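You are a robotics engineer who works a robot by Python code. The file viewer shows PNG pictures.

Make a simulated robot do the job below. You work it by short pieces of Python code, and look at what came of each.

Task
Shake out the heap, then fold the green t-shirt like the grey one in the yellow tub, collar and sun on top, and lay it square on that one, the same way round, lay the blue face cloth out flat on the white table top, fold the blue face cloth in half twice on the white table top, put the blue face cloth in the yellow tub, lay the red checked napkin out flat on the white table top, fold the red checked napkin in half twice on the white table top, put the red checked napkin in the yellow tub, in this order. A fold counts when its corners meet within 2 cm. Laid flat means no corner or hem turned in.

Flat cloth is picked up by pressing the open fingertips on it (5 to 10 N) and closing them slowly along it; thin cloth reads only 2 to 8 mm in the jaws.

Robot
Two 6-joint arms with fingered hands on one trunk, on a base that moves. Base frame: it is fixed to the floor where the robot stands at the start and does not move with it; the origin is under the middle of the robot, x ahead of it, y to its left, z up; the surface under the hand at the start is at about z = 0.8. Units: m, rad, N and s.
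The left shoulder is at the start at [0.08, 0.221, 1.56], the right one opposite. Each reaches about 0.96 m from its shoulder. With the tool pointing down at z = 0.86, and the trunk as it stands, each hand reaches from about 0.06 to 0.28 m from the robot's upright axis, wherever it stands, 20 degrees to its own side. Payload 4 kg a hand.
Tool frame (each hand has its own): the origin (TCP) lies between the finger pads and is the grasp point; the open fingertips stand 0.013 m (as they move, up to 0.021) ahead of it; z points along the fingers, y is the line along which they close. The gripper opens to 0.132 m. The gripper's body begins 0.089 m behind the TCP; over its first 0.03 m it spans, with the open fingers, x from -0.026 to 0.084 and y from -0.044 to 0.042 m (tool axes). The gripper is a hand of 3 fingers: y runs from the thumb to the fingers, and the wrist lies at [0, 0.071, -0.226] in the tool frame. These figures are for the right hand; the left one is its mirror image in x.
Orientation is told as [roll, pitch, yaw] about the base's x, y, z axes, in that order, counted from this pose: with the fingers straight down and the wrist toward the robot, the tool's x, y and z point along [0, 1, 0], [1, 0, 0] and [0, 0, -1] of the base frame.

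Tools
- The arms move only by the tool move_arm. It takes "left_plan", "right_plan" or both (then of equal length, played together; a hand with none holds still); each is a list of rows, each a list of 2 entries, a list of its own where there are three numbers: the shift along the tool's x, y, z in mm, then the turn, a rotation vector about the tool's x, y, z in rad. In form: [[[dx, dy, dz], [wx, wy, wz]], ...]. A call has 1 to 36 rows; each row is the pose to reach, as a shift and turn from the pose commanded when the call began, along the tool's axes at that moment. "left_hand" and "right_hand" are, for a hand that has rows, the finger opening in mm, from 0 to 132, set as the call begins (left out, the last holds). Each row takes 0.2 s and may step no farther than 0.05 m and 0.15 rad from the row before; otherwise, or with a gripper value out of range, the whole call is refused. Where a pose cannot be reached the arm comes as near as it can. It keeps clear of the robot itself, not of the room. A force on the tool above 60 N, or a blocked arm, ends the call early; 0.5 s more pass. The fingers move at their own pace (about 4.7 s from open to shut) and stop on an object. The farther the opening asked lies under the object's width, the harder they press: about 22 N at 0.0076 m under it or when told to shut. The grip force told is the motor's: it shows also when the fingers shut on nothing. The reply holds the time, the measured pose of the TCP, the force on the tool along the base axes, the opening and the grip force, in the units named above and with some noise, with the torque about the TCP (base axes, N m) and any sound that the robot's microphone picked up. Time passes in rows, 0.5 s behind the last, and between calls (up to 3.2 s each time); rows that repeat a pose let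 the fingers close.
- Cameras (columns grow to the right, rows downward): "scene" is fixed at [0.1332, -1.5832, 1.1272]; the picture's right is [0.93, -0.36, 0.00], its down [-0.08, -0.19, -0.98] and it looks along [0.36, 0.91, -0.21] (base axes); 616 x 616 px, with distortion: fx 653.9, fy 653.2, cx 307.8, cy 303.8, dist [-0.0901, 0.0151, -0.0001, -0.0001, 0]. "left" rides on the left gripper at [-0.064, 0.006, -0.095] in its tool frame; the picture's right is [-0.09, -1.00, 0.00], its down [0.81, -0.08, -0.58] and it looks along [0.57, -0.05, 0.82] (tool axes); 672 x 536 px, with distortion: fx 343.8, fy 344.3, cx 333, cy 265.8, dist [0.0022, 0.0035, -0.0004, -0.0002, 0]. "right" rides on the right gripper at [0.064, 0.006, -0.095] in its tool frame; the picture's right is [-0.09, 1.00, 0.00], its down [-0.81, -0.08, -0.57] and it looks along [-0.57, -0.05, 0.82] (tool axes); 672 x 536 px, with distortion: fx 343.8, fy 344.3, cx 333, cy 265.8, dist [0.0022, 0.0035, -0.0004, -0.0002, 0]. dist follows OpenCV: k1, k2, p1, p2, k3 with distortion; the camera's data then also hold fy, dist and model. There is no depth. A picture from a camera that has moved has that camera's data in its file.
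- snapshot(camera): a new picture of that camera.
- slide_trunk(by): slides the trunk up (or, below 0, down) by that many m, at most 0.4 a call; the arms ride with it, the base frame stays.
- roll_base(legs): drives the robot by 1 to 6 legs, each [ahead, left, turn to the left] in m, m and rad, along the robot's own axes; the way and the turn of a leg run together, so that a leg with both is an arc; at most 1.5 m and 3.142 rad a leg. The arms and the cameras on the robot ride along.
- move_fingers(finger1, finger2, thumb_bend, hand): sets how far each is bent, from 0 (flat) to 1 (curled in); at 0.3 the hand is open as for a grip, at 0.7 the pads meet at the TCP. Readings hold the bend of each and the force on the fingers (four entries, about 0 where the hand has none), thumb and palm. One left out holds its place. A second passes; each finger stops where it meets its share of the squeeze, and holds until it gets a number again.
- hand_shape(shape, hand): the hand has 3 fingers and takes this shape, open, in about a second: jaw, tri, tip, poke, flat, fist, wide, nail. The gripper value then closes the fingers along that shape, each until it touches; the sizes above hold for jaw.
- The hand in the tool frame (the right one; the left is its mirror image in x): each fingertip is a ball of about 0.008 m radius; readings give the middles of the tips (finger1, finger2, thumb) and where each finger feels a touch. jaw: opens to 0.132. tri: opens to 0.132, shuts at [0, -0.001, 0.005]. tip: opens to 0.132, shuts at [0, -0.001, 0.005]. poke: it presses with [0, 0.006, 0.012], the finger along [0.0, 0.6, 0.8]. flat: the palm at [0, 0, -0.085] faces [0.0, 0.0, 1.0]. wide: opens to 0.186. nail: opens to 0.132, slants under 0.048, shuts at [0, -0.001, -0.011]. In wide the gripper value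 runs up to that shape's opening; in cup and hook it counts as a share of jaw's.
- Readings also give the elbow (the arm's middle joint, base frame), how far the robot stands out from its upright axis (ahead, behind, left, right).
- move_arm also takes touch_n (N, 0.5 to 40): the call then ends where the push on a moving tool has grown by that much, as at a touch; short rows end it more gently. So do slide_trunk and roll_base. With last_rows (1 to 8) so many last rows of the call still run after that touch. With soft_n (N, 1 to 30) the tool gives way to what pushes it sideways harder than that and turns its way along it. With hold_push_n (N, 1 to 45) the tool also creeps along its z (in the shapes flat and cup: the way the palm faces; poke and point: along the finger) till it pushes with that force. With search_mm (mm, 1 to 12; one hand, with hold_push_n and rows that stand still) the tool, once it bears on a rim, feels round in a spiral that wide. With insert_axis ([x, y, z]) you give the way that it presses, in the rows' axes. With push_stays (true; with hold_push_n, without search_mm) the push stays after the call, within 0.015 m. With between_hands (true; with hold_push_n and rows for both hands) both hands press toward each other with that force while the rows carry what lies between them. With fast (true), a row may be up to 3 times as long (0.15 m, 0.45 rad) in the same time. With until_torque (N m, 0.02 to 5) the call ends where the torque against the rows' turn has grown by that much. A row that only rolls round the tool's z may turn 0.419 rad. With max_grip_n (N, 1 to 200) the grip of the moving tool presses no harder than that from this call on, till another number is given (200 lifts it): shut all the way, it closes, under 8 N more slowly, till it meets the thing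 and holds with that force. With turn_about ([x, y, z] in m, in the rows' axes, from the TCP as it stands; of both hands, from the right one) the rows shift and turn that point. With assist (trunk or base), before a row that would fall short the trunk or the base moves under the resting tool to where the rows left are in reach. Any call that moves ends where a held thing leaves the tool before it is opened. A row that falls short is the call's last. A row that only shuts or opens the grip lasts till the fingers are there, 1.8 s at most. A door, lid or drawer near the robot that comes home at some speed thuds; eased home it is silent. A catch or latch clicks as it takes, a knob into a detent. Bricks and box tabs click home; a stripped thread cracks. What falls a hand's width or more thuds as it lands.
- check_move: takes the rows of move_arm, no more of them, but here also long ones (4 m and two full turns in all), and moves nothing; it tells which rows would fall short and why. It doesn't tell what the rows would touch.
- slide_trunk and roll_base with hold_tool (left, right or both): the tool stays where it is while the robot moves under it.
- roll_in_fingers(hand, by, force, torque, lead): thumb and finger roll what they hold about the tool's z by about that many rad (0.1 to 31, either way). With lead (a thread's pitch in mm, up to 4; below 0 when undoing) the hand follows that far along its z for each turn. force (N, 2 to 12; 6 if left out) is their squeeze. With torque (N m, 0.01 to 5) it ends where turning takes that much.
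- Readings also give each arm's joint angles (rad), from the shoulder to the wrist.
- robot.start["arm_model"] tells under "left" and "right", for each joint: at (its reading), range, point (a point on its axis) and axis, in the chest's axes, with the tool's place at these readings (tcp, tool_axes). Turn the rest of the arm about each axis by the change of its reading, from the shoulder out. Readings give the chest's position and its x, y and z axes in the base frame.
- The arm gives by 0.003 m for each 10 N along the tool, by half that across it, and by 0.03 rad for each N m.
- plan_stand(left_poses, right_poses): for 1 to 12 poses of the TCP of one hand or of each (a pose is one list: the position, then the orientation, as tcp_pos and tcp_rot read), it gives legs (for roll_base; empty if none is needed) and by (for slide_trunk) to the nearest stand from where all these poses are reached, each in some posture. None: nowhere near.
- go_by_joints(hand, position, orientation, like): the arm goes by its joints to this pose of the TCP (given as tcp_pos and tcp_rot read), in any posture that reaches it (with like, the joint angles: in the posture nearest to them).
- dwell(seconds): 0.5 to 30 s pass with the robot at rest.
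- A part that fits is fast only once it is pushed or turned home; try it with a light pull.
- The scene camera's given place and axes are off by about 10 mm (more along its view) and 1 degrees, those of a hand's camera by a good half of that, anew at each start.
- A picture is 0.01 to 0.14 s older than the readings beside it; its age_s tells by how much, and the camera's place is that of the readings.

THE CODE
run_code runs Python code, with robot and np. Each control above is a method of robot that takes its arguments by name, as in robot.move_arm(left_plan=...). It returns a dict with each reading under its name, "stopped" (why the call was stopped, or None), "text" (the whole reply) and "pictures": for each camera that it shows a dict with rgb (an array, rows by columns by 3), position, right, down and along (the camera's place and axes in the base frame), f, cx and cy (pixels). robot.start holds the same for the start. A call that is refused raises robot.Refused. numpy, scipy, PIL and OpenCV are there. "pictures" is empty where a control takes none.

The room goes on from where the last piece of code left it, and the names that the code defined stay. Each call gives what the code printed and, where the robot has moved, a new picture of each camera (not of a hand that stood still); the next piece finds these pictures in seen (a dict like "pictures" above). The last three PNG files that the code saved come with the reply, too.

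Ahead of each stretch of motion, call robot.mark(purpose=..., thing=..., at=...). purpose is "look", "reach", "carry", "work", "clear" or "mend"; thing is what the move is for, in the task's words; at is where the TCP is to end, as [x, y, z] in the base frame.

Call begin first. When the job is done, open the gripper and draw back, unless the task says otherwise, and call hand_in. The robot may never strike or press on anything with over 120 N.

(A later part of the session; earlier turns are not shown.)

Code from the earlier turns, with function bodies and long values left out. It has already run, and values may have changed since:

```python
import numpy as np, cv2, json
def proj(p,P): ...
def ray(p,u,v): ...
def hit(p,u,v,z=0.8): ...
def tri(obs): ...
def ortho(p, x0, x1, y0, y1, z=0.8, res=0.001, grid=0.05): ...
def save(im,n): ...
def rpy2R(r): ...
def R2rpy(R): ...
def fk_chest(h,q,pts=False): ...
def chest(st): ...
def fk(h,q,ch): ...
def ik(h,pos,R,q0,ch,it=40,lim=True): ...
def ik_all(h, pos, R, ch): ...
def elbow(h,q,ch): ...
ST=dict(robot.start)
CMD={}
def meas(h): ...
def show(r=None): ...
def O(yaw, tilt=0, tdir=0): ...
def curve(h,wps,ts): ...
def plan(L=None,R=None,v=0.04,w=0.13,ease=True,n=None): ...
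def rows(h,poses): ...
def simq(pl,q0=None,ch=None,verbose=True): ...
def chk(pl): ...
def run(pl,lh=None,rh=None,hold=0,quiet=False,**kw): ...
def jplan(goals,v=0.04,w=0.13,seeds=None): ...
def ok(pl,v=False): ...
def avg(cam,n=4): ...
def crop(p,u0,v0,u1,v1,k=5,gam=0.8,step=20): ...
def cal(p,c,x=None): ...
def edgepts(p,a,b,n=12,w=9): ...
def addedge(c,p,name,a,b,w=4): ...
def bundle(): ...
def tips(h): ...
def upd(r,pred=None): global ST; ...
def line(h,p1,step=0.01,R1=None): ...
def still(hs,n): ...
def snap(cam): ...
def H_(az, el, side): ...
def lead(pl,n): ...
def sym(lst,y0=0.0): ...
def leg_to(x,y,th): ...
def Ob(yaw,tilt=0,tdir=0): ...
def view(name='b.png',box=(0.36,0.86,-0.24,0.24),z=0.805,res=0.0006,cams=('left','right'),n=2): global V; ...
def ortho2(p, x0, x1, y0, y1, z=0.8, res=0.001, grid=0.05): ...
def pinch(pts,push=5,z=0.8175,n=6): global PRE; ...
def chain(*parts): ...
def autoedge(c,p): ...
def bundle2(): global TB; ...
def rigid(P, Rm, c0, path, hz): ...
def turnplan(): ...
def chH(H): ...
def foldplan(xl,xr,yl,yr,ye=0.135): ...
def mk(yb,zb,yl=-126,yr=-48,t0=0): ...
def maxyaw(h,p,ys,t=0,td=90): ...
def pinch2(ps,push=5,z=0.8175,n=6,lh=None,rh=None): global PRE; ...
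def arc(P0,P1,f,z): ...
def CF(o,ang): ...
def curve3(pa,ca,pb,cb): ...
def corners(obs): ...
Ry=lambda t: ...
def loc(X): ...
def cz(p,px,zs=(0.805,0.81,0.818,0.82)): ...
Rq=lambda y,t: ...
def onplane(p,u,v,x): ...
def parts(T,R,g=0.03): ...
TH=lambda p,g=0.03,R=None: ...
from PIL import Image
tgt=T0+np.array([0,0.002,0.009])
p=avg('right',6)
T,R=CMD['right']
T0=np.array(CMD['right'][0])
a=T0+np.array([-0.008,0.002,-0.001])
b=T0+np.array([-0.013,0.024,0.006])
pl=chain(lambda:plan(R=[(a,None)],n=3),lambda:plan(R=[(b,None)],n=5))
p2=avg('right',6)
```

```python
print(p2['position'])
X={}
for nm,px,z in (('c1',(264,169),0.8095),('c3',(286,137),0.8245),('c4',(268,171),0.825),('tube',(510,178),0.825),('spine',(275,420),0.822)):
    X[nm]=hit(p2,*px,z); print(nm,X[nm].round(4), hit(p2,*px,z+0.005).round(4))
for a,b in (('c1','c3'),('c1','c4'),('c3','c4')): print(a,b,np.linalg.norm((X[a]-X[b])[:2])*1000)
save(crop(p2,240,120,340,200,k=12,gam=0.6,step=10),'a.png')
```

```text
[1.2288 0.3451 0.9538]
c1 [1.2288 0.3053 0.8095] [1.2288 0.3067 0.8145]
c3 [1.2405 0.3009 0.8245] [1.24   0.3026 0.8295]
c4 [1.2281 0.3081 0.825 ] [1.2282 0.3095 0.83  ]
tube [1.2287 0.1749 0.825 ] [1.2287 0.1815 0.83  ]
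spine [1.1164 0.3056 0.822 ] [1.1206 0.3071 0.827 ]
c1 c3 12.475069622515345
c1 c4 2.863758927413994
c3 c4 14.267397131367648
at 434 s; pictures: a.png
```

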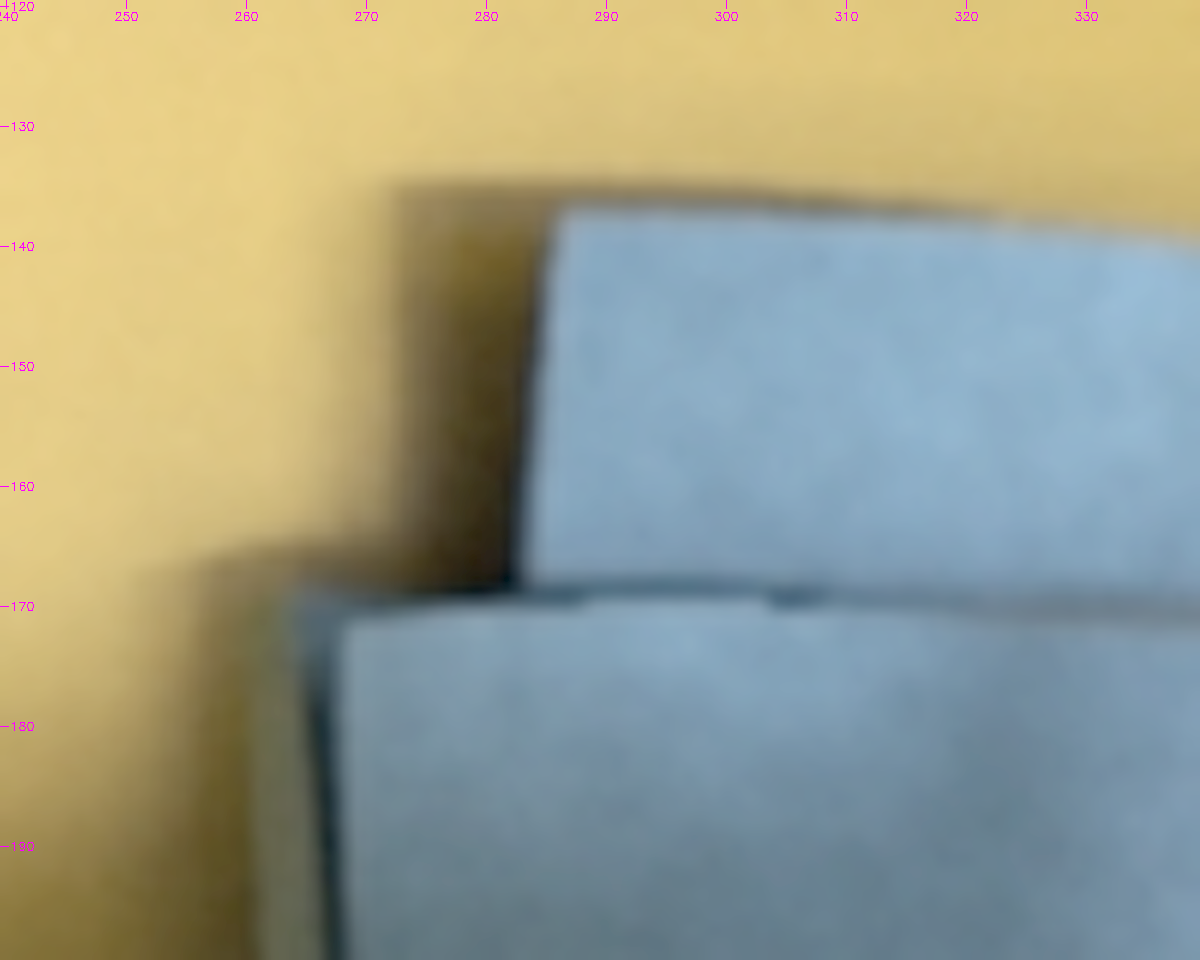

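```python
T0,R0_=CMD['right']
b=np.array([1.243,0.300,0.868])
print(parts(b,R0_,0.03))
robot.mark(purpose='clear',thing='blue face cloth',at=b.tolist())
pl=plan(R=[(b,None)],n=5)
print(ok(pl))
run(pl)
p3=avg('right',8)
print(p3['position'])
u,v=proj(p3,np.array([1.235,0.298,0.818]))
print(u,v)
save(crop(p3,int(u)-50,int(v)-45,int(u)+70,int(v)+55,k=10,gam=0.6,step=10),'a.png')
```

```text
{'thumb': array([1.241, 0.319, 0.853]), 'f1': array([1.259, 0.281, 0.877]), 'f2': array([1.236, 0.275, 0.872]), 'tknuck': array([1.22 , 0.368, 0.883]), 'cam': array([1.288, 0.357, 0.976]), 'wrist': array([1.175, 0.33 , 1.093])}
True
t 435.2 stopped: None base [0.9447, -0.3875, 1.57] H 1.3902
  left [0.7829, 0.256, 0.93] [-1.000e-01 -2.000e-01 -1.548e+02] F [0.1, 0.3, 0.0] gap 0.0211 gf 0.0 [0.0, 0.1, 0.1, 0.0, 0.0, 0.1] q [ 0.01  0.45  0.    1.48  0.62 -1.6   2.13]
  right [1.2429, 0.2999, 0.8679] [ 16.2 -27.9 -82. ] F [-1.7, -0.7, 0.1] gap 0.0319 gf 0.1 [0.0, 0.1, 0.0, 0.1, 0.1, 0.1] q [ 0.02  0.8   0.    0.7  -0.19 -1.24  2.87]
[1.2707 0.3501 0.9662]
289.2683293577975 249.60941871673924
at 435 s; pictures: scene, right, a.png
```

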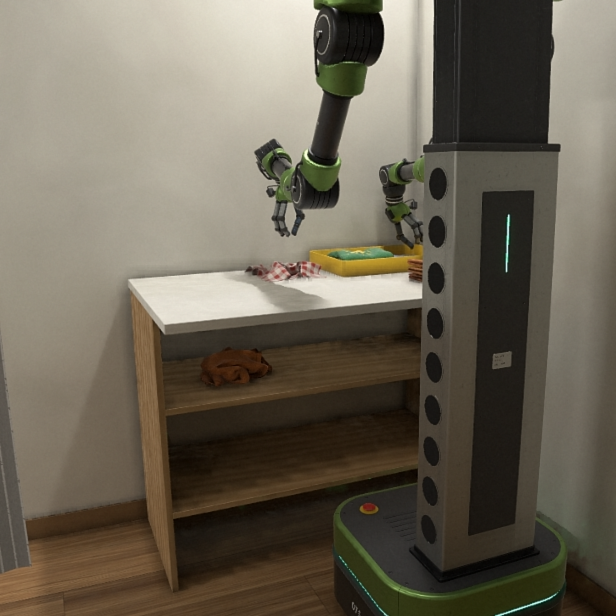

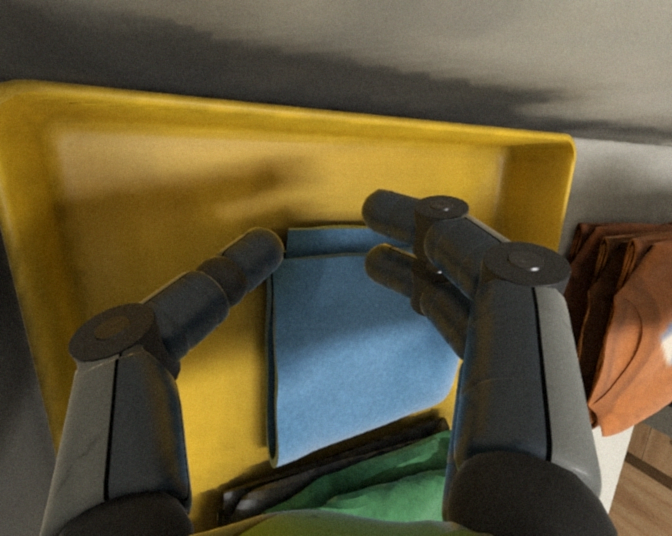

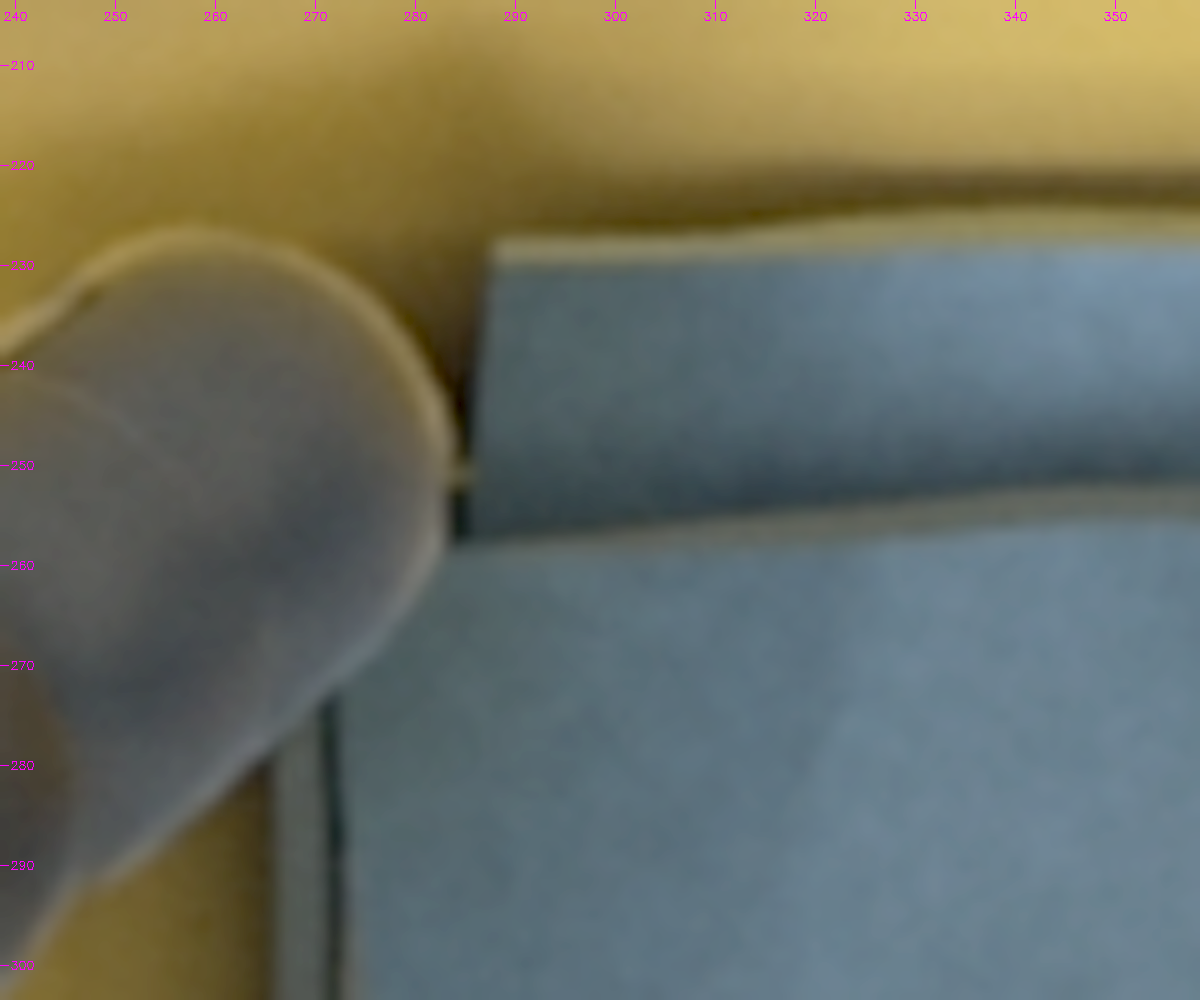

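```python
p3=avg('right',24)
print(tri([(p2,286,137),(p3,288,229.5)]))
for px in ((288,229),(315,226),(330,225),(345,224),(284,251)):
    print(px,[hit(p3,*px,z).round(4).tolist() for z in (0.809,0.815,0.82,0.825)])
import cv2
im=p3['rgb'][205:265,275:400].astype(np.float32)
im=cv2.resize(im,None,fx=10,fy=10,interpolation=cv2.INTER_CUBIC)
b=im[:,:,2]; g=im.mean(2)
def nz(a):
    lo,hi=np.percentile(a,[0.5,99.5]); return np.clip((a-lo)/(hi-lo),0,1)**0.7*255
out=np.vstack([np.dstack([nz(im[:,:,i]) for i in range(3)]),np.dstack([nz(b)]*3)])
Image.fromarray(out.astype(np.uint8)).save('a.png')
```

```text
(array([1.24220472, 0.29434659, 0.8055044 ]), [array([ 0.2, -0. ]), array([-0.1,  0. ])])
(288, 229) [[1.2431, 0.2955, 0.809], [1.2441, 0.2976, 0.815], [1.245, 0.2993, 0.82], [1.2459, 0.3011, 0.825]]
(315, 226) [[1.244, 0.2813, 0.809], [1.245, 0.2839, 0.815], [1.2459, 0.2861, 0.82], [1.2467, 0.2883, 0.825]]
(330, 225) [[1.2442, 0.2729, 0.809], [1.2452, 0.2759, 0.815], [1.2461, 0.2783, 0.82], [1.2469, 0.2808, 0.825]]
(345, 224) [[1.2444, 0.2642, 0.809], [1.2454, 0.2675, 0.815], [1.2463, 0.2703, 0.82], [1.2471, 0.273, 0.825]]
(284, 251) [[1.2323, 0.2975, 0.809], [1.2338, 0.2995, 0.815], [1.235, 0.3012, 0.82], [1.2362, 0.3029, 0.825]]
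at 435 s; pictures: a.png
```

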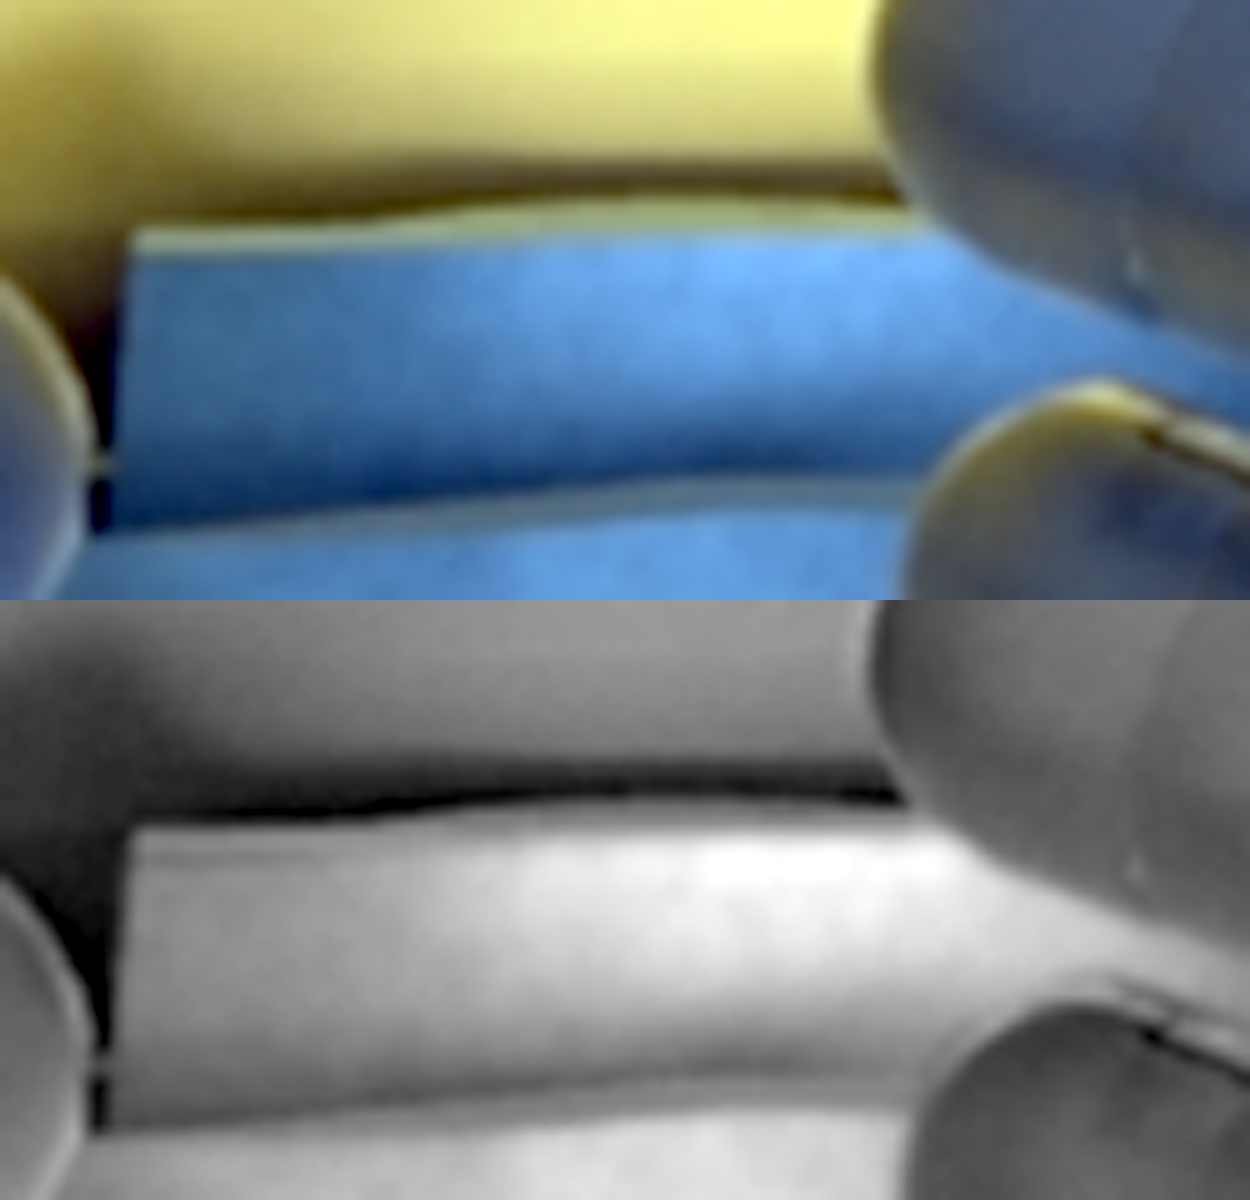

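```python
def planex(p,u,v,x):
    a=hit(p,u,v,0.80);b=hit(p,u,v,0.85);s=(x-a[0])/(b[0]-a[0]);return a+s*(b-a)
for px in ((268,171),(290,170),(320,171),(350,172.5),(400,174),(450,175)):
    print('p2',hit(p2,*px,0.825).round(4))
for px in ((284,259),(300,258.5),(320,257.5),(340,255.5),(360,255.3)):
    print('p3',planex(p3,*px,1.2305).round(4))
for px in ((286,137),(310,137),(340,140),(370,144),(400,149)):
    print('p2 l3',hit(p2,*px,0.82).round(4))
for px in ((288,230),(305,229.7),(320,229),(340,228),(360,228.3)):
    print('p3 l3',hit(p3,*px,0.82).round(4))
print(tri([(p2,275,420),(p3,277,465)]))
save(crop(p3,240,240,330,480,k=5,gam=0.55,step=10),'a.png')
```

```text
p2 [1.2281 0.3081 0.825 ]
p2 [1.2288 0.2995 0.825 ]
p2 [1.2288 0.287  0.825 ]
p2 [1.2287 0.2734 0.825 ]
p2 [1.2288 0.2479 0.825 ]
p2 [1.2292 0.2182 0.825 ]
p3 [1.2305 0.3003 0.8172]
p3 [1.2305 0.2929 0.8187]
p3 [1.2305 0.2831 0.8199]
p3 [1.2305 0.2719 0.8193]
p3 [1.2305 0.262  0.8221]
p2 l3 [1.2409 0.2994 0.82  ]
p2 l3 [1.2416 0.2894 0.82  ]
p2 l3 [1.2414 0.276  0.82  ]
p2 l3 [1.2408 0.2614 0.82  ]
p2 l3 [1.2397 0.2453 0.82  ]
p3 l3 [1.2445 0.2993 0.82  ]
p3 l3 [1.2443 0.2911 0.82  ]
p3 l3 [1.2444 0.2835 0.82  ]
p3 l3 [1.2444 0.2729 0.82  ]
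p3 l3 [1.2438 0.2616 0.82  ]
(array([1.10574806, 0.30202073, 0.80948066]), [array([-0.4,  0.1]), array([ 0.4, -0.1])])
at 435 s; pictures: a.png
```

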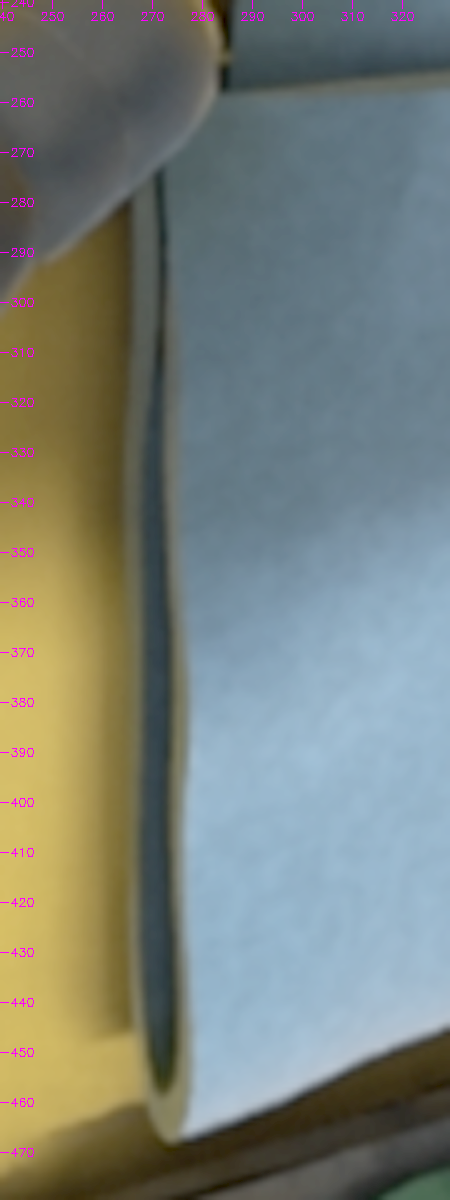

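```python
pl_=avg('left',8)
Image.fromarray(pl_['rgb'].astype(np.uint8)).resize((1344,1072),Image.LANCZOS).save('a.png')
view(box=(0.60,0.92,0.08,0.40),z=0.805,res=0.0003,cams=('left',),n=4)
ps=avg('scene',6)
save(crop(ps,230,240,340,300,k=11,gam=0.9,step=10),'c.png')
```

```text
at 435 s; pictures: a.png, b.png, c.png
```

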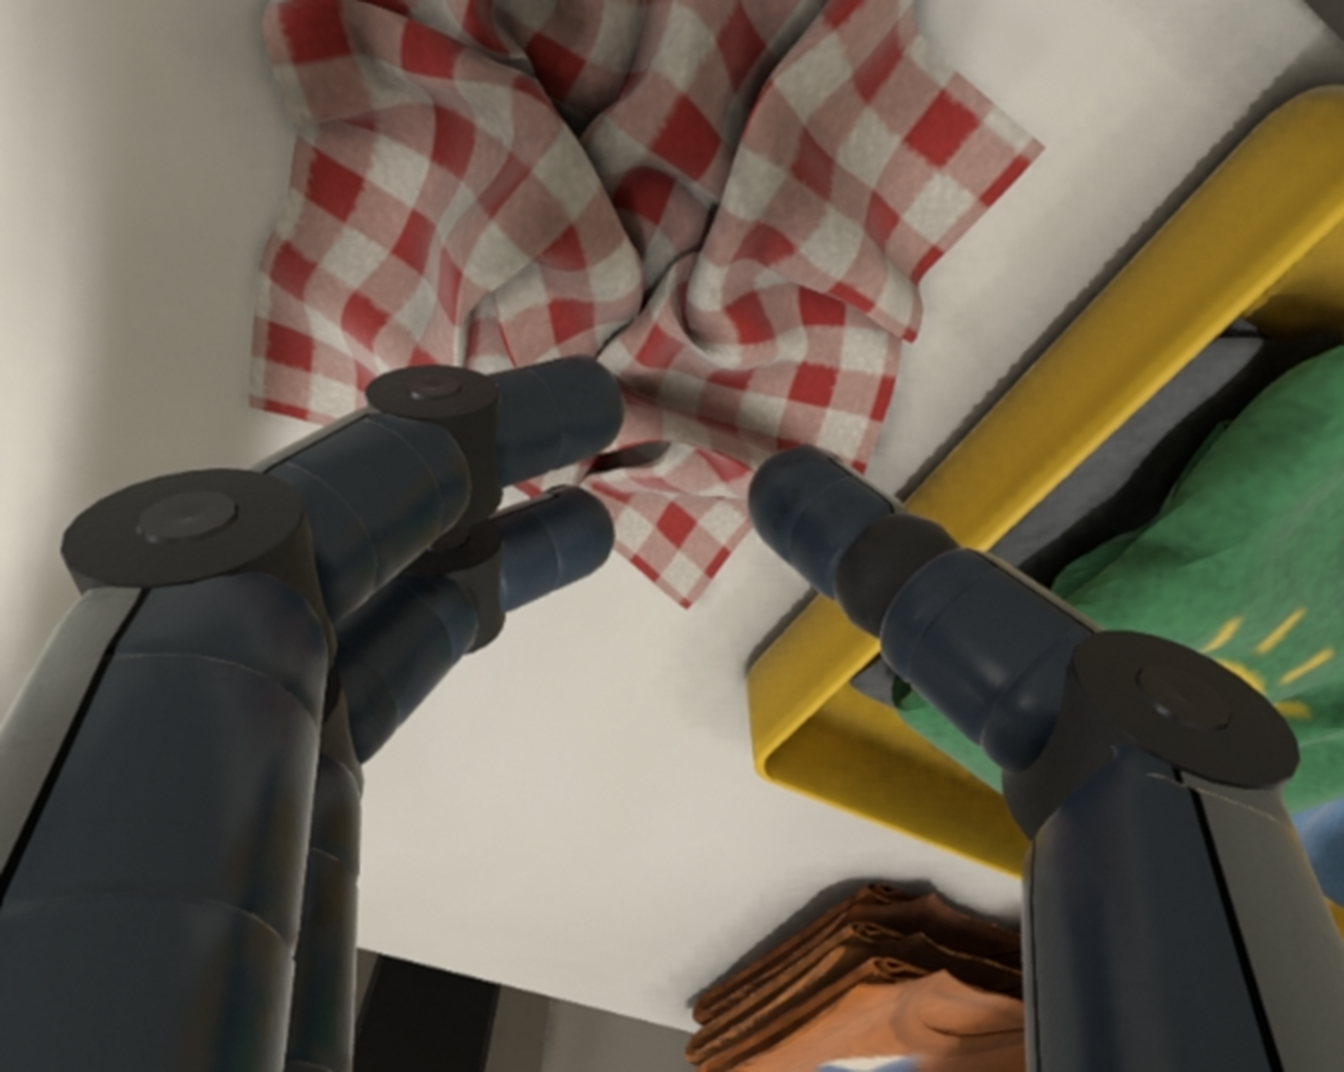

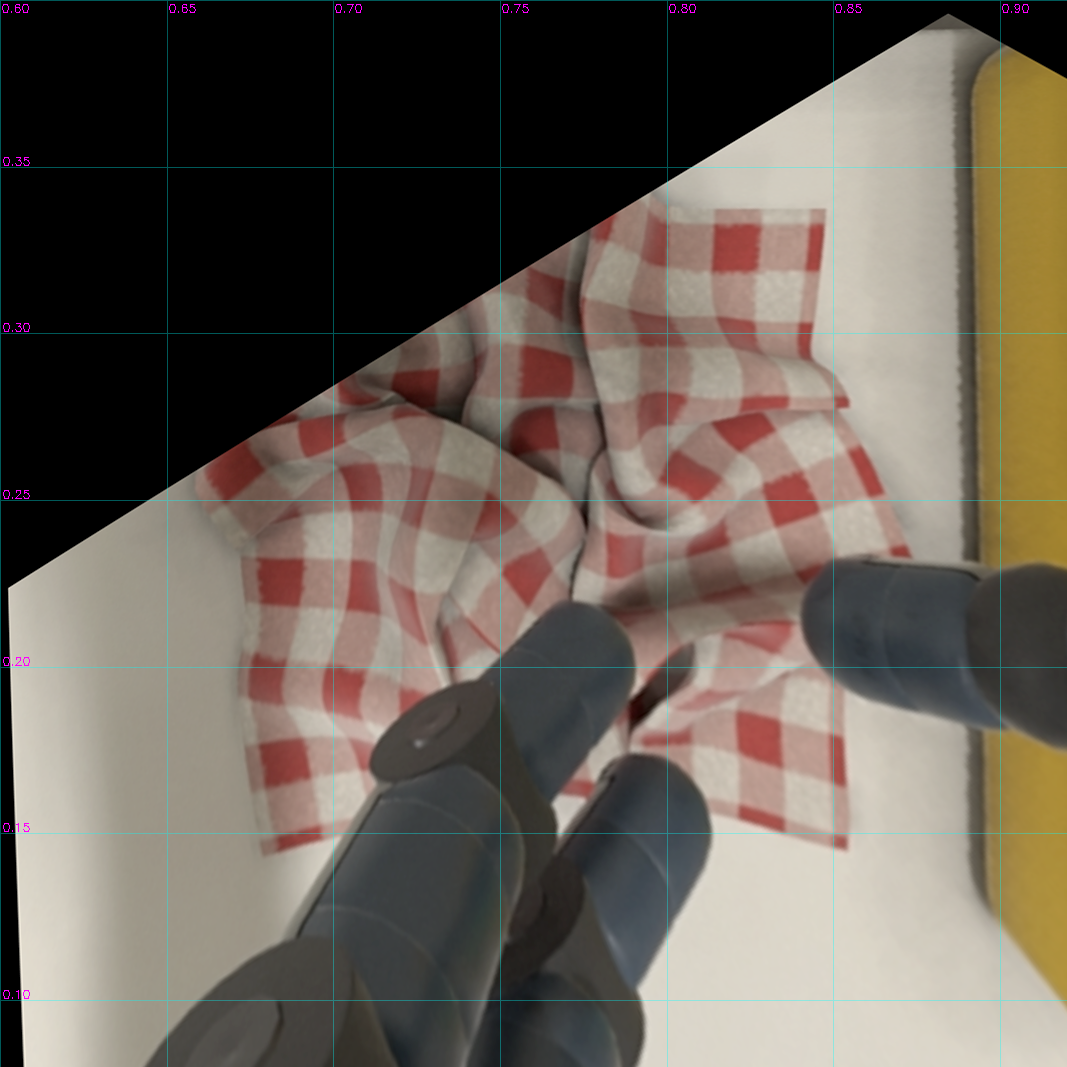

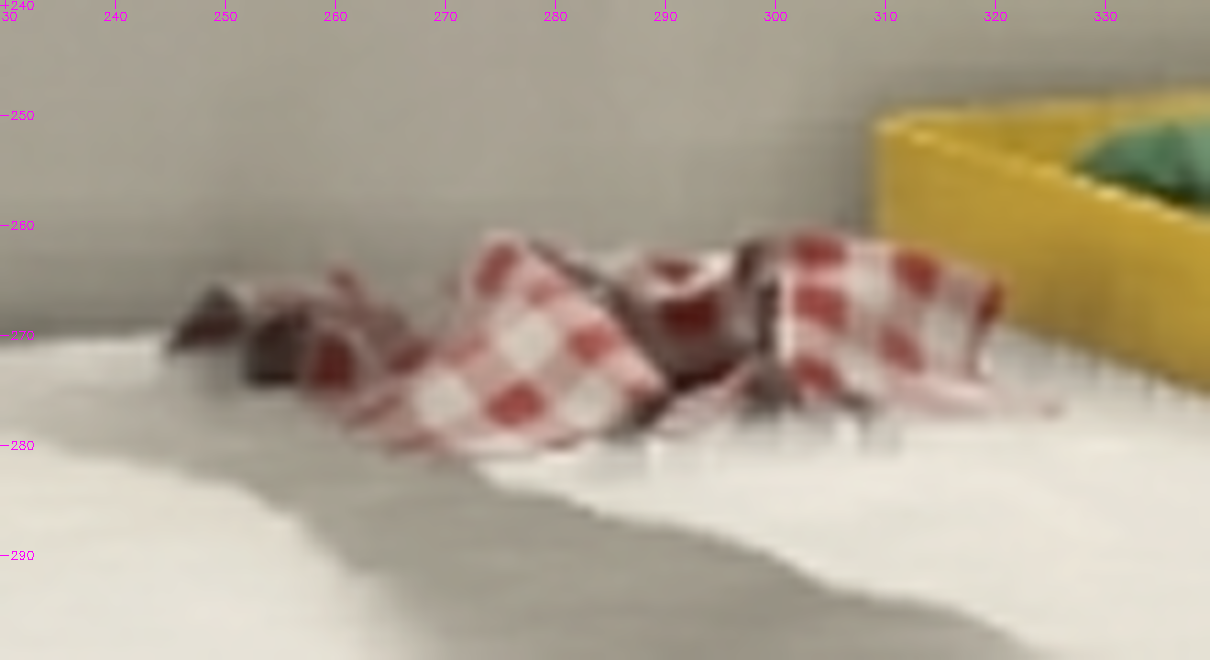

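```python
bx,by=0.76,-0.53
d=np.array([0.9447-bx,-0.3875-by,0])
RLn=O(-125);RRn=O(-56)
pLn=np.array([0.685,0.135,0.945]);pRn=np.array([0.850,0.135,0.945])
pl=plan(L=[(pLn+d,RLn)],R=[(np.array([1.20,0.295,0.93]),O(-74,24,-50)),(pRn+d,RRn)],v=0.04,w=0.11)
print(len(pl['right']) if isinstance(pl,dict) else type(pl), ok(pl,True))
print(leg_to(bx,by,90))
print(ST['stands out'])
for h,T,R in (('left',pLn+d,RLn),('right',pRn+d,RRn)): print(parts(T,R,0.024))
```

```text
Traceback (most recent call last):
  File "code174", line 5, in <module>
    pl=plan(L=[(pLn+d,RLn)],R=[(np.array([1.20,0.295,0.93]),O(-74,24,-50)),(pRn+d,RRn)],v=0.04,w=0.11)
  File "code5", line 38, in plan
    seg[i]=max(seg[i],np.linalg.norm(np.array(p2)-p)/v,Rot.from_matrix(r2@r.T).magnitude()/w,1e-3);p,r=np.array(p2,float),r2
               ~~~^^^
IndexError: index 1 is out of bounds for axis 0 with size 1
at 435 s; pictures: none, as the robot has not moved
```

```python
pl=plan(L=[(np.array([0.81,0.263,0.937]),O(-146)),(pLn+d,RLn)],R=[(np.array([1.20,0.295,0.93]),O(-74,24,-50)),(pRn+d,RRn)],v=0.04,w=0.11)
print(len(pl['right']) if isinstance(pl,dict) else type(pl), ok(pl,True))
print(leg_to(bx,by,90))
print(ST['stands out'])
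for h,T,R in (('left',pLn+d,RLn),('right',pRn+d,RRn)): print(parts(T,R,0.024))
```

```text
left 9 rows err 0.0001 0.000 elbow z 1.07 jump 0.10 qmin [-0.2   0.47  0.    1.46  0.27 -1.57  2.15] qmax [-0.    0.49  0.    1.48  0.61 -1.31  2.74]
right 9 rows err 0.0001 0.000 elbow z 1.07 jump 0.18 qmin [-0.17  0.48  0.    0.75 -0.17 -1.45  2.74] qmax [ 0.01  0.8   0.    1.48  0.27 -1.27  2.85]
9 True
[-0.14264703636125892, 0.18458646488123034, 0.0]
[0.79, 0.29, 0.29, 0.34]
{'thumb': array([0.882, 0.295, 0.941]), 'f1': array([0.868, 0.254, 0.94 ]), 'f2': array([0.848, 0.268, 0.94 ]), 'tknuck': array([0.9  , 0.321, 0.993]), 'cam': array([0.935, 0.224, 1.045]), 'wrist': array([0.829, 0.219, 1.171])}
{'thumb': array([1.023, 0.295, 0.941]), 'f1': array([1.056, 0.268, 0.94 ]), 'f2': array([1.036, 0.254, 0.94 ]), 'tknuck': array([1.005, 0.321, 0.993]), 'cam': array([1.108, 0.319, 1.045]), 'wrist': array([1.074, 0.219, 1.171])}
at 435 s; pictures: scene
```

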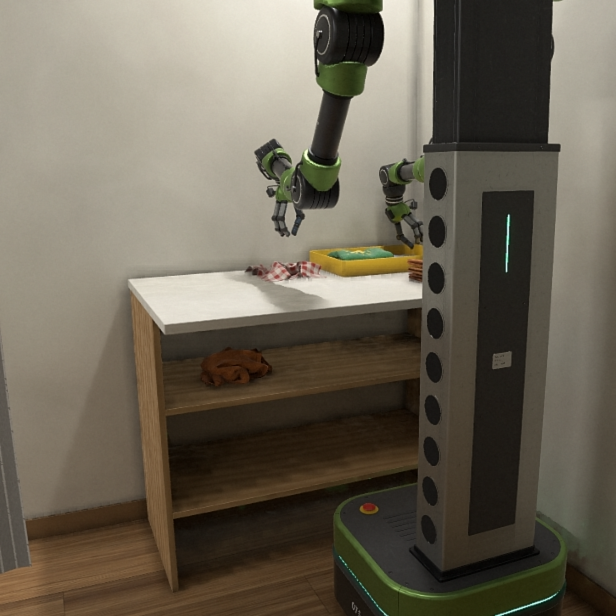

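```python
robot.mark(purpose='reach',thing='red checked napkin',at=pRn.tolist())
run(pl,lh=25,rh=25,quiet=True)
r=robot.roll_base(legs=[leg_to(bx,by,90)]);upd(r);show()
view(box=(0.60,0.92,0.08,0.40),z=0.803,res=0.0005,n=4)
```

```text
t 440.6 stopped: None base [0.76, -0.5263, 1.573] H 1.3902
  left [0.6817, 0.1368, 0.945] [ 1.000e-01 -2.000e-01 -1.247e+02] F [-0.2, -0.1, 0.5] gap 0.0247 gf 0.1 [0.0, 0.1, 0.1, 0.0, 0.1, 0.1] q [-0.2   0.48  0.    1.49  0.27 -1.32  2.75]
  right [0.8477, 0.1374, 0.9452] [  0.3   0.1 -56. ] F [-0.5, -0.7, 0.7] gap 0.0257 gf 0.0 [0.0, 0.0, 0.1, 0.1, 0.1, 0.0] q [-0.18  0.46  0.    1.52  0.27 -1.33  2.75]
at 441 s; pictures: scene, right, left, b.png
```

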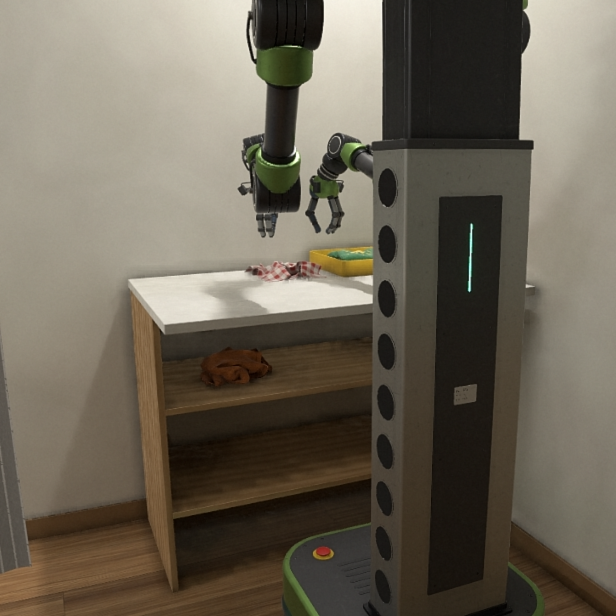

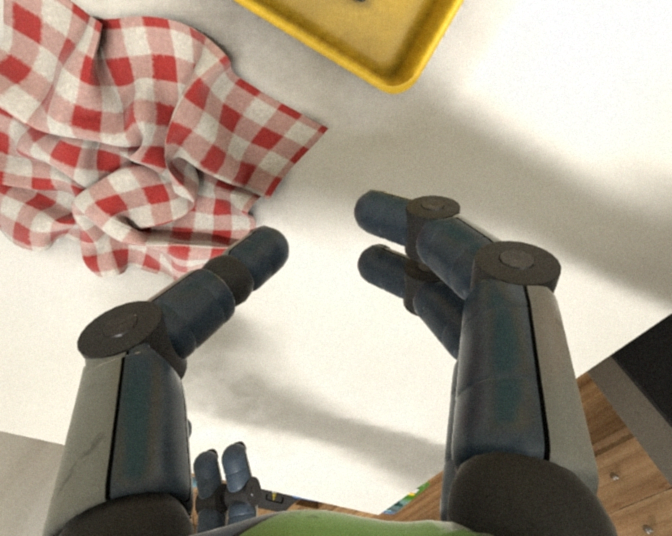

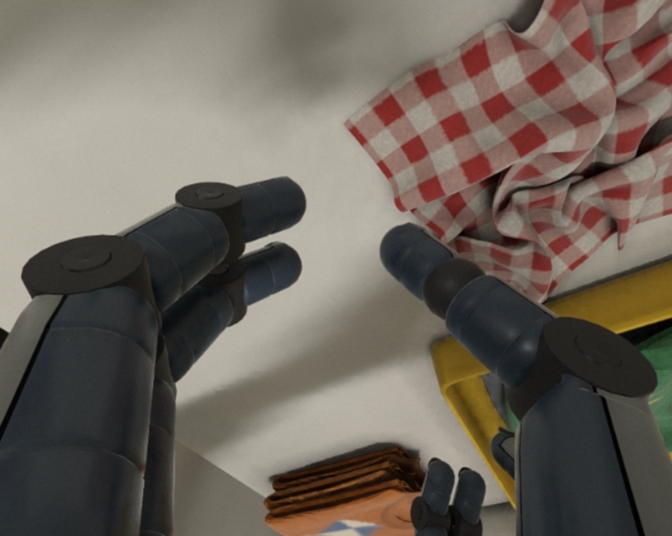

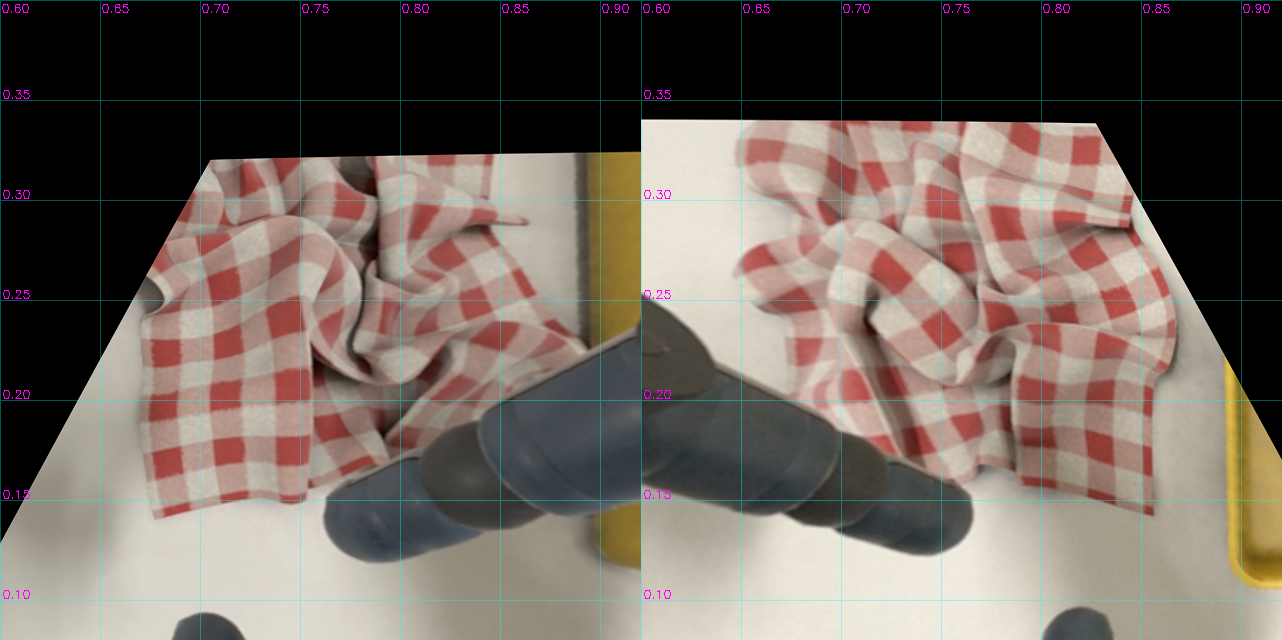

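```python
print(V.keys() if hasattr(V,'keys') else len(V))
A=hit(V['left'],345,124,0.8025);B=hit(V['right'],327,128.5,0.8025);print(A,B)
```

```text
dict_keys(['left', 'right'])
[0.67811227 0.14133355 0.8025    ] [0.85544523 0.14222724 0.8025    ]
at 441 s; pictures: none, as the robot has not moved
```

```python
gA=A[:2]+0.031*np.array([np.cos(np.radians(55)),np.sin(np.radians(55))])
gB=B[:2]+0.031*np.array([np.cos(np.radians(127)),np.sin(np.radians(127))])
robot.mark(purpose='reach',thing='red checked napkin',at=[*gB,0.816])
pinch2({'left':(gA,O(-125)),'right':(gB,O(-54))},push=7,z=0.8165,n=7)
```

```text
t 444.4 stopped: None base [0.76, -0.5263, 1.575] H 1.3904
  left [0.6959, 0.167, 0.8143] [   0.     0.  -125.1] F [-1.1, -1.6, 7.7] gap 0.0259 gf 0.2 [0.0, 0.0, 0.1, 0.1, 0.2, 0.0] q [-0.21  0.55  0.    0.98  0.33 -0.9   2.61]
  right [0.8366, 0.1676, 0.8149] [  0.3   0.3 -54.1] F [-1.4, -0.8, 6.3] gap 0.0256 gf 0.0 [0.1, 0.0, 0.0, 0.0, 0.0, 0.0] q [-0.18  0.53  0.    1.01  0.35 -0.92  2.57]
t 447.9 stopped: None base [0.7601, -0.5263, 1.575] H 1.3903
  left [0.6962, 0.168, 0.8154] [   0.     0.4 -125.2] F [0.5, -0.2, 7.0] gap 0.0 gf 21.7 [0.1, 0.1, 0.0, 0.0, 5.7, 0.0] q [-0.21  0.55  0.    0.99  0.34 -0.9   2.61]
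  right [0.8368, 0.1676, 0.8138] [  0.1   0.2 -54.1] F [-0.4, -1.9, 8.0] gap 0.0 gf 21.8 [0.0, 0.1, 0.1, 0.1, 0.0, 0.0] q [-0.18  0.54  0.    1.    0.35 -0.92  2.57]
at 448 s; pictures: scene, right, left, a.png
```

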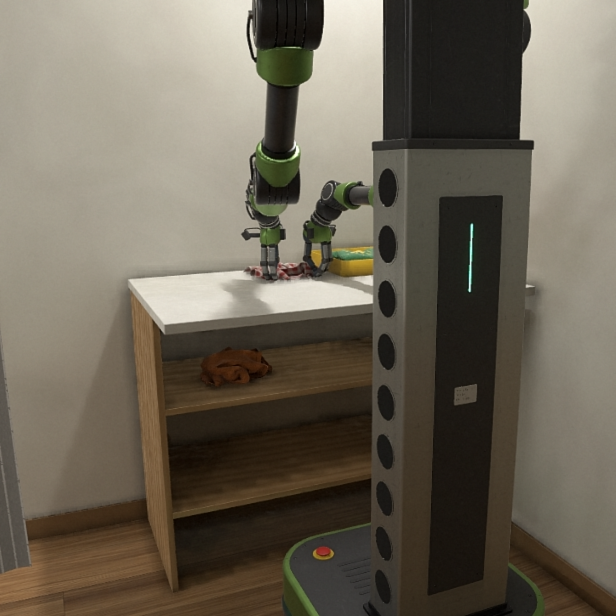

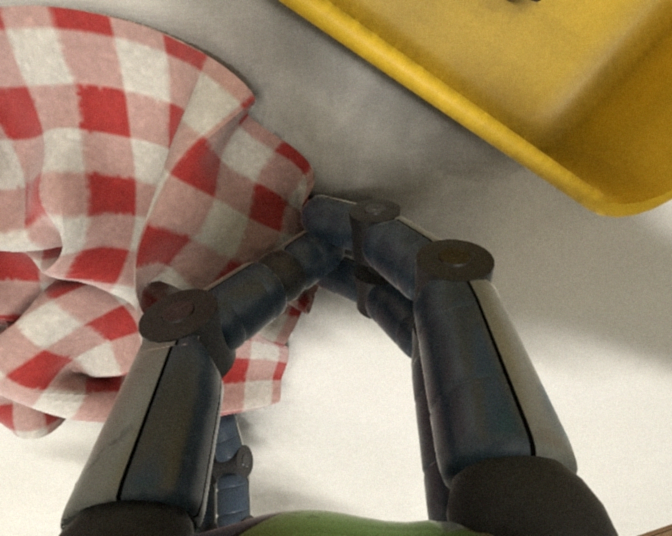

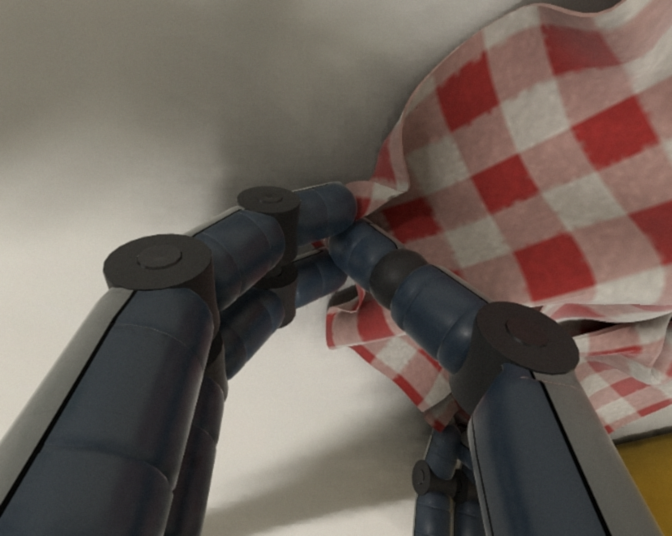

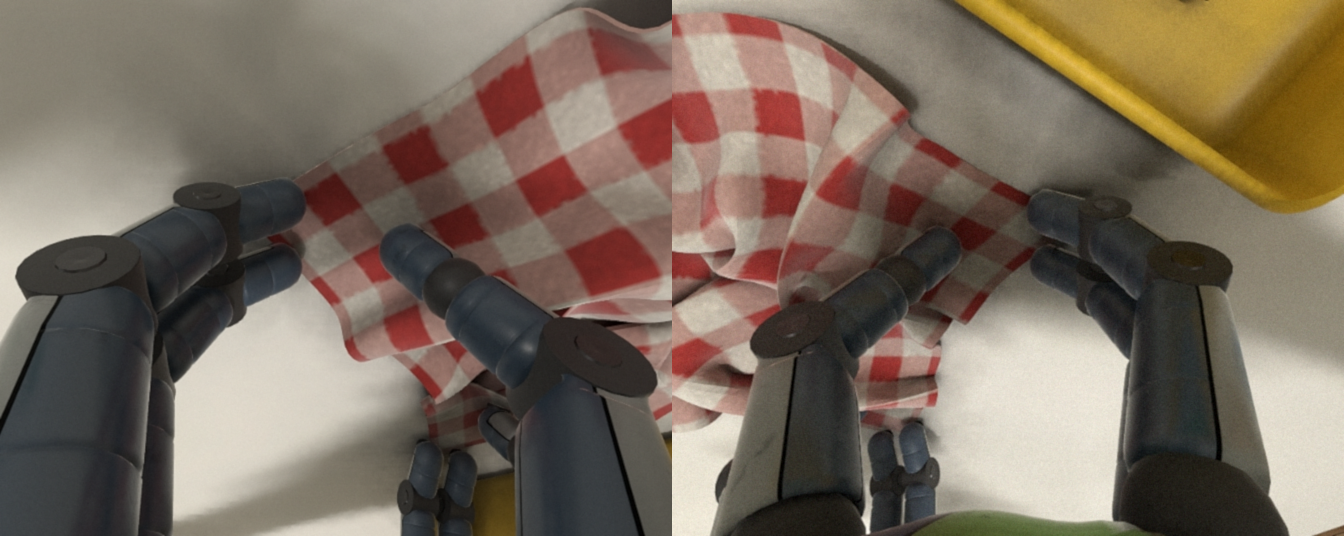

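```python
robot.mark(purpose='work',thing='red checked napkin',at=[0.83,0.13,0.96])
pl=plan(L=[([0.688,0.163,0.86],None),([0.63,0.13,0.96],O(-128))],R=[([0.836,0.163,0.86],None),([0.83,0.13,0.96],O(-52))],v=0.025)
assert ok(pl)
run(pl)
ps=avg('scene',4)
save(crop(ps,200,170,360,310,k=7,gam=0.9,step=10),'a.png')
```

```text
t 451.2 stopped: None base [0.7601, -0.5263, 1.575] H 1.3902
  left [0.6306, 0.1294, 0.9569] [   0.2   -0.3 -127.7] F [0.5, 0.0, -0.6] gap 0.0 gf 22.1 [0.0, 0.1, 0.0, 0.1, 0.1, 0.0] q [-0.1   0.46  0.    1.56  0.36 -1.42  2.63]
  right [0.8295, 0.13, 0.9571] [ -0.1  -0.1 -51.8] F [-0.5, -1.1, 0.5] gap 0.0 gf 3.4 [0.1, 0.0, 0.0, 0.1, 0.0, 0.0] q [-0.2   0.47  0.    1.54  0.3  -1.37  2.72]
at 452 s; pictures: scene, right, left, a.png
```

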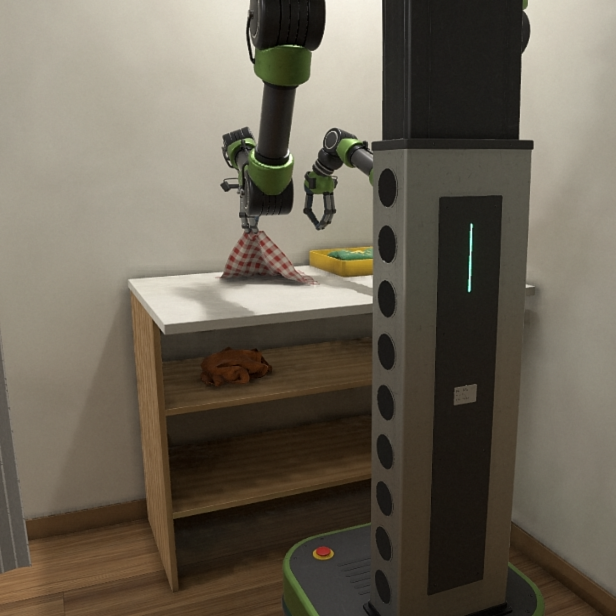

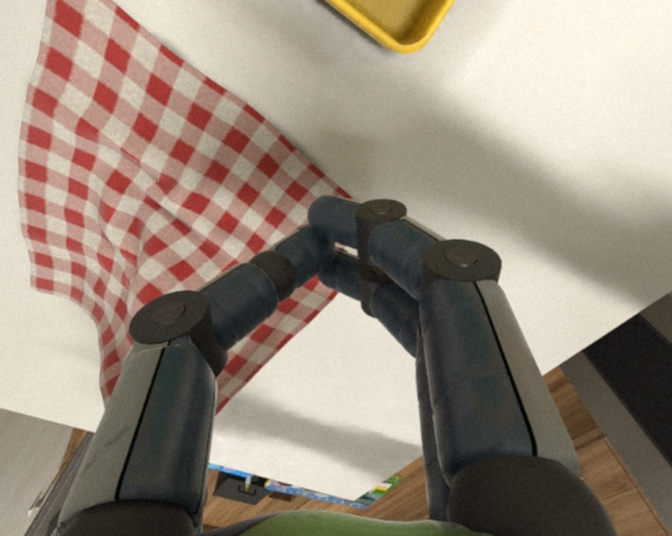

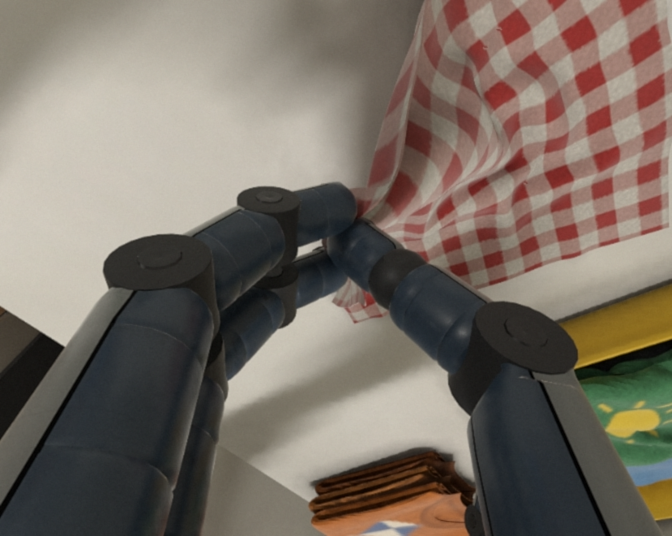

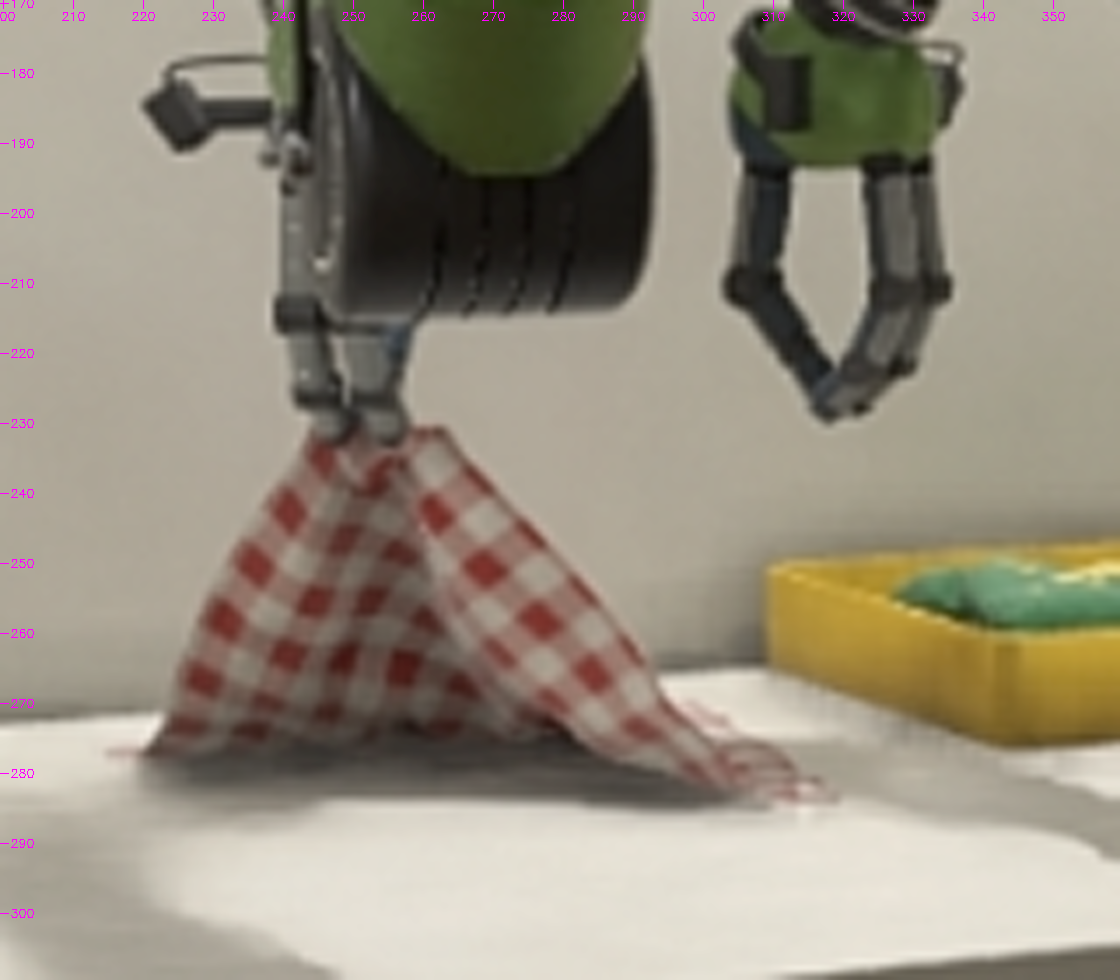

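```python
view(box=(0.50,0.92,0.0,0.42),z=0.8025,res=0.00065,n=4)
save(crop(V['right'],0,0,400,430,k=3,gam=0.9,step=20),'a.png')
```

```text
at 452 s; pictures: b.png, a.png
```

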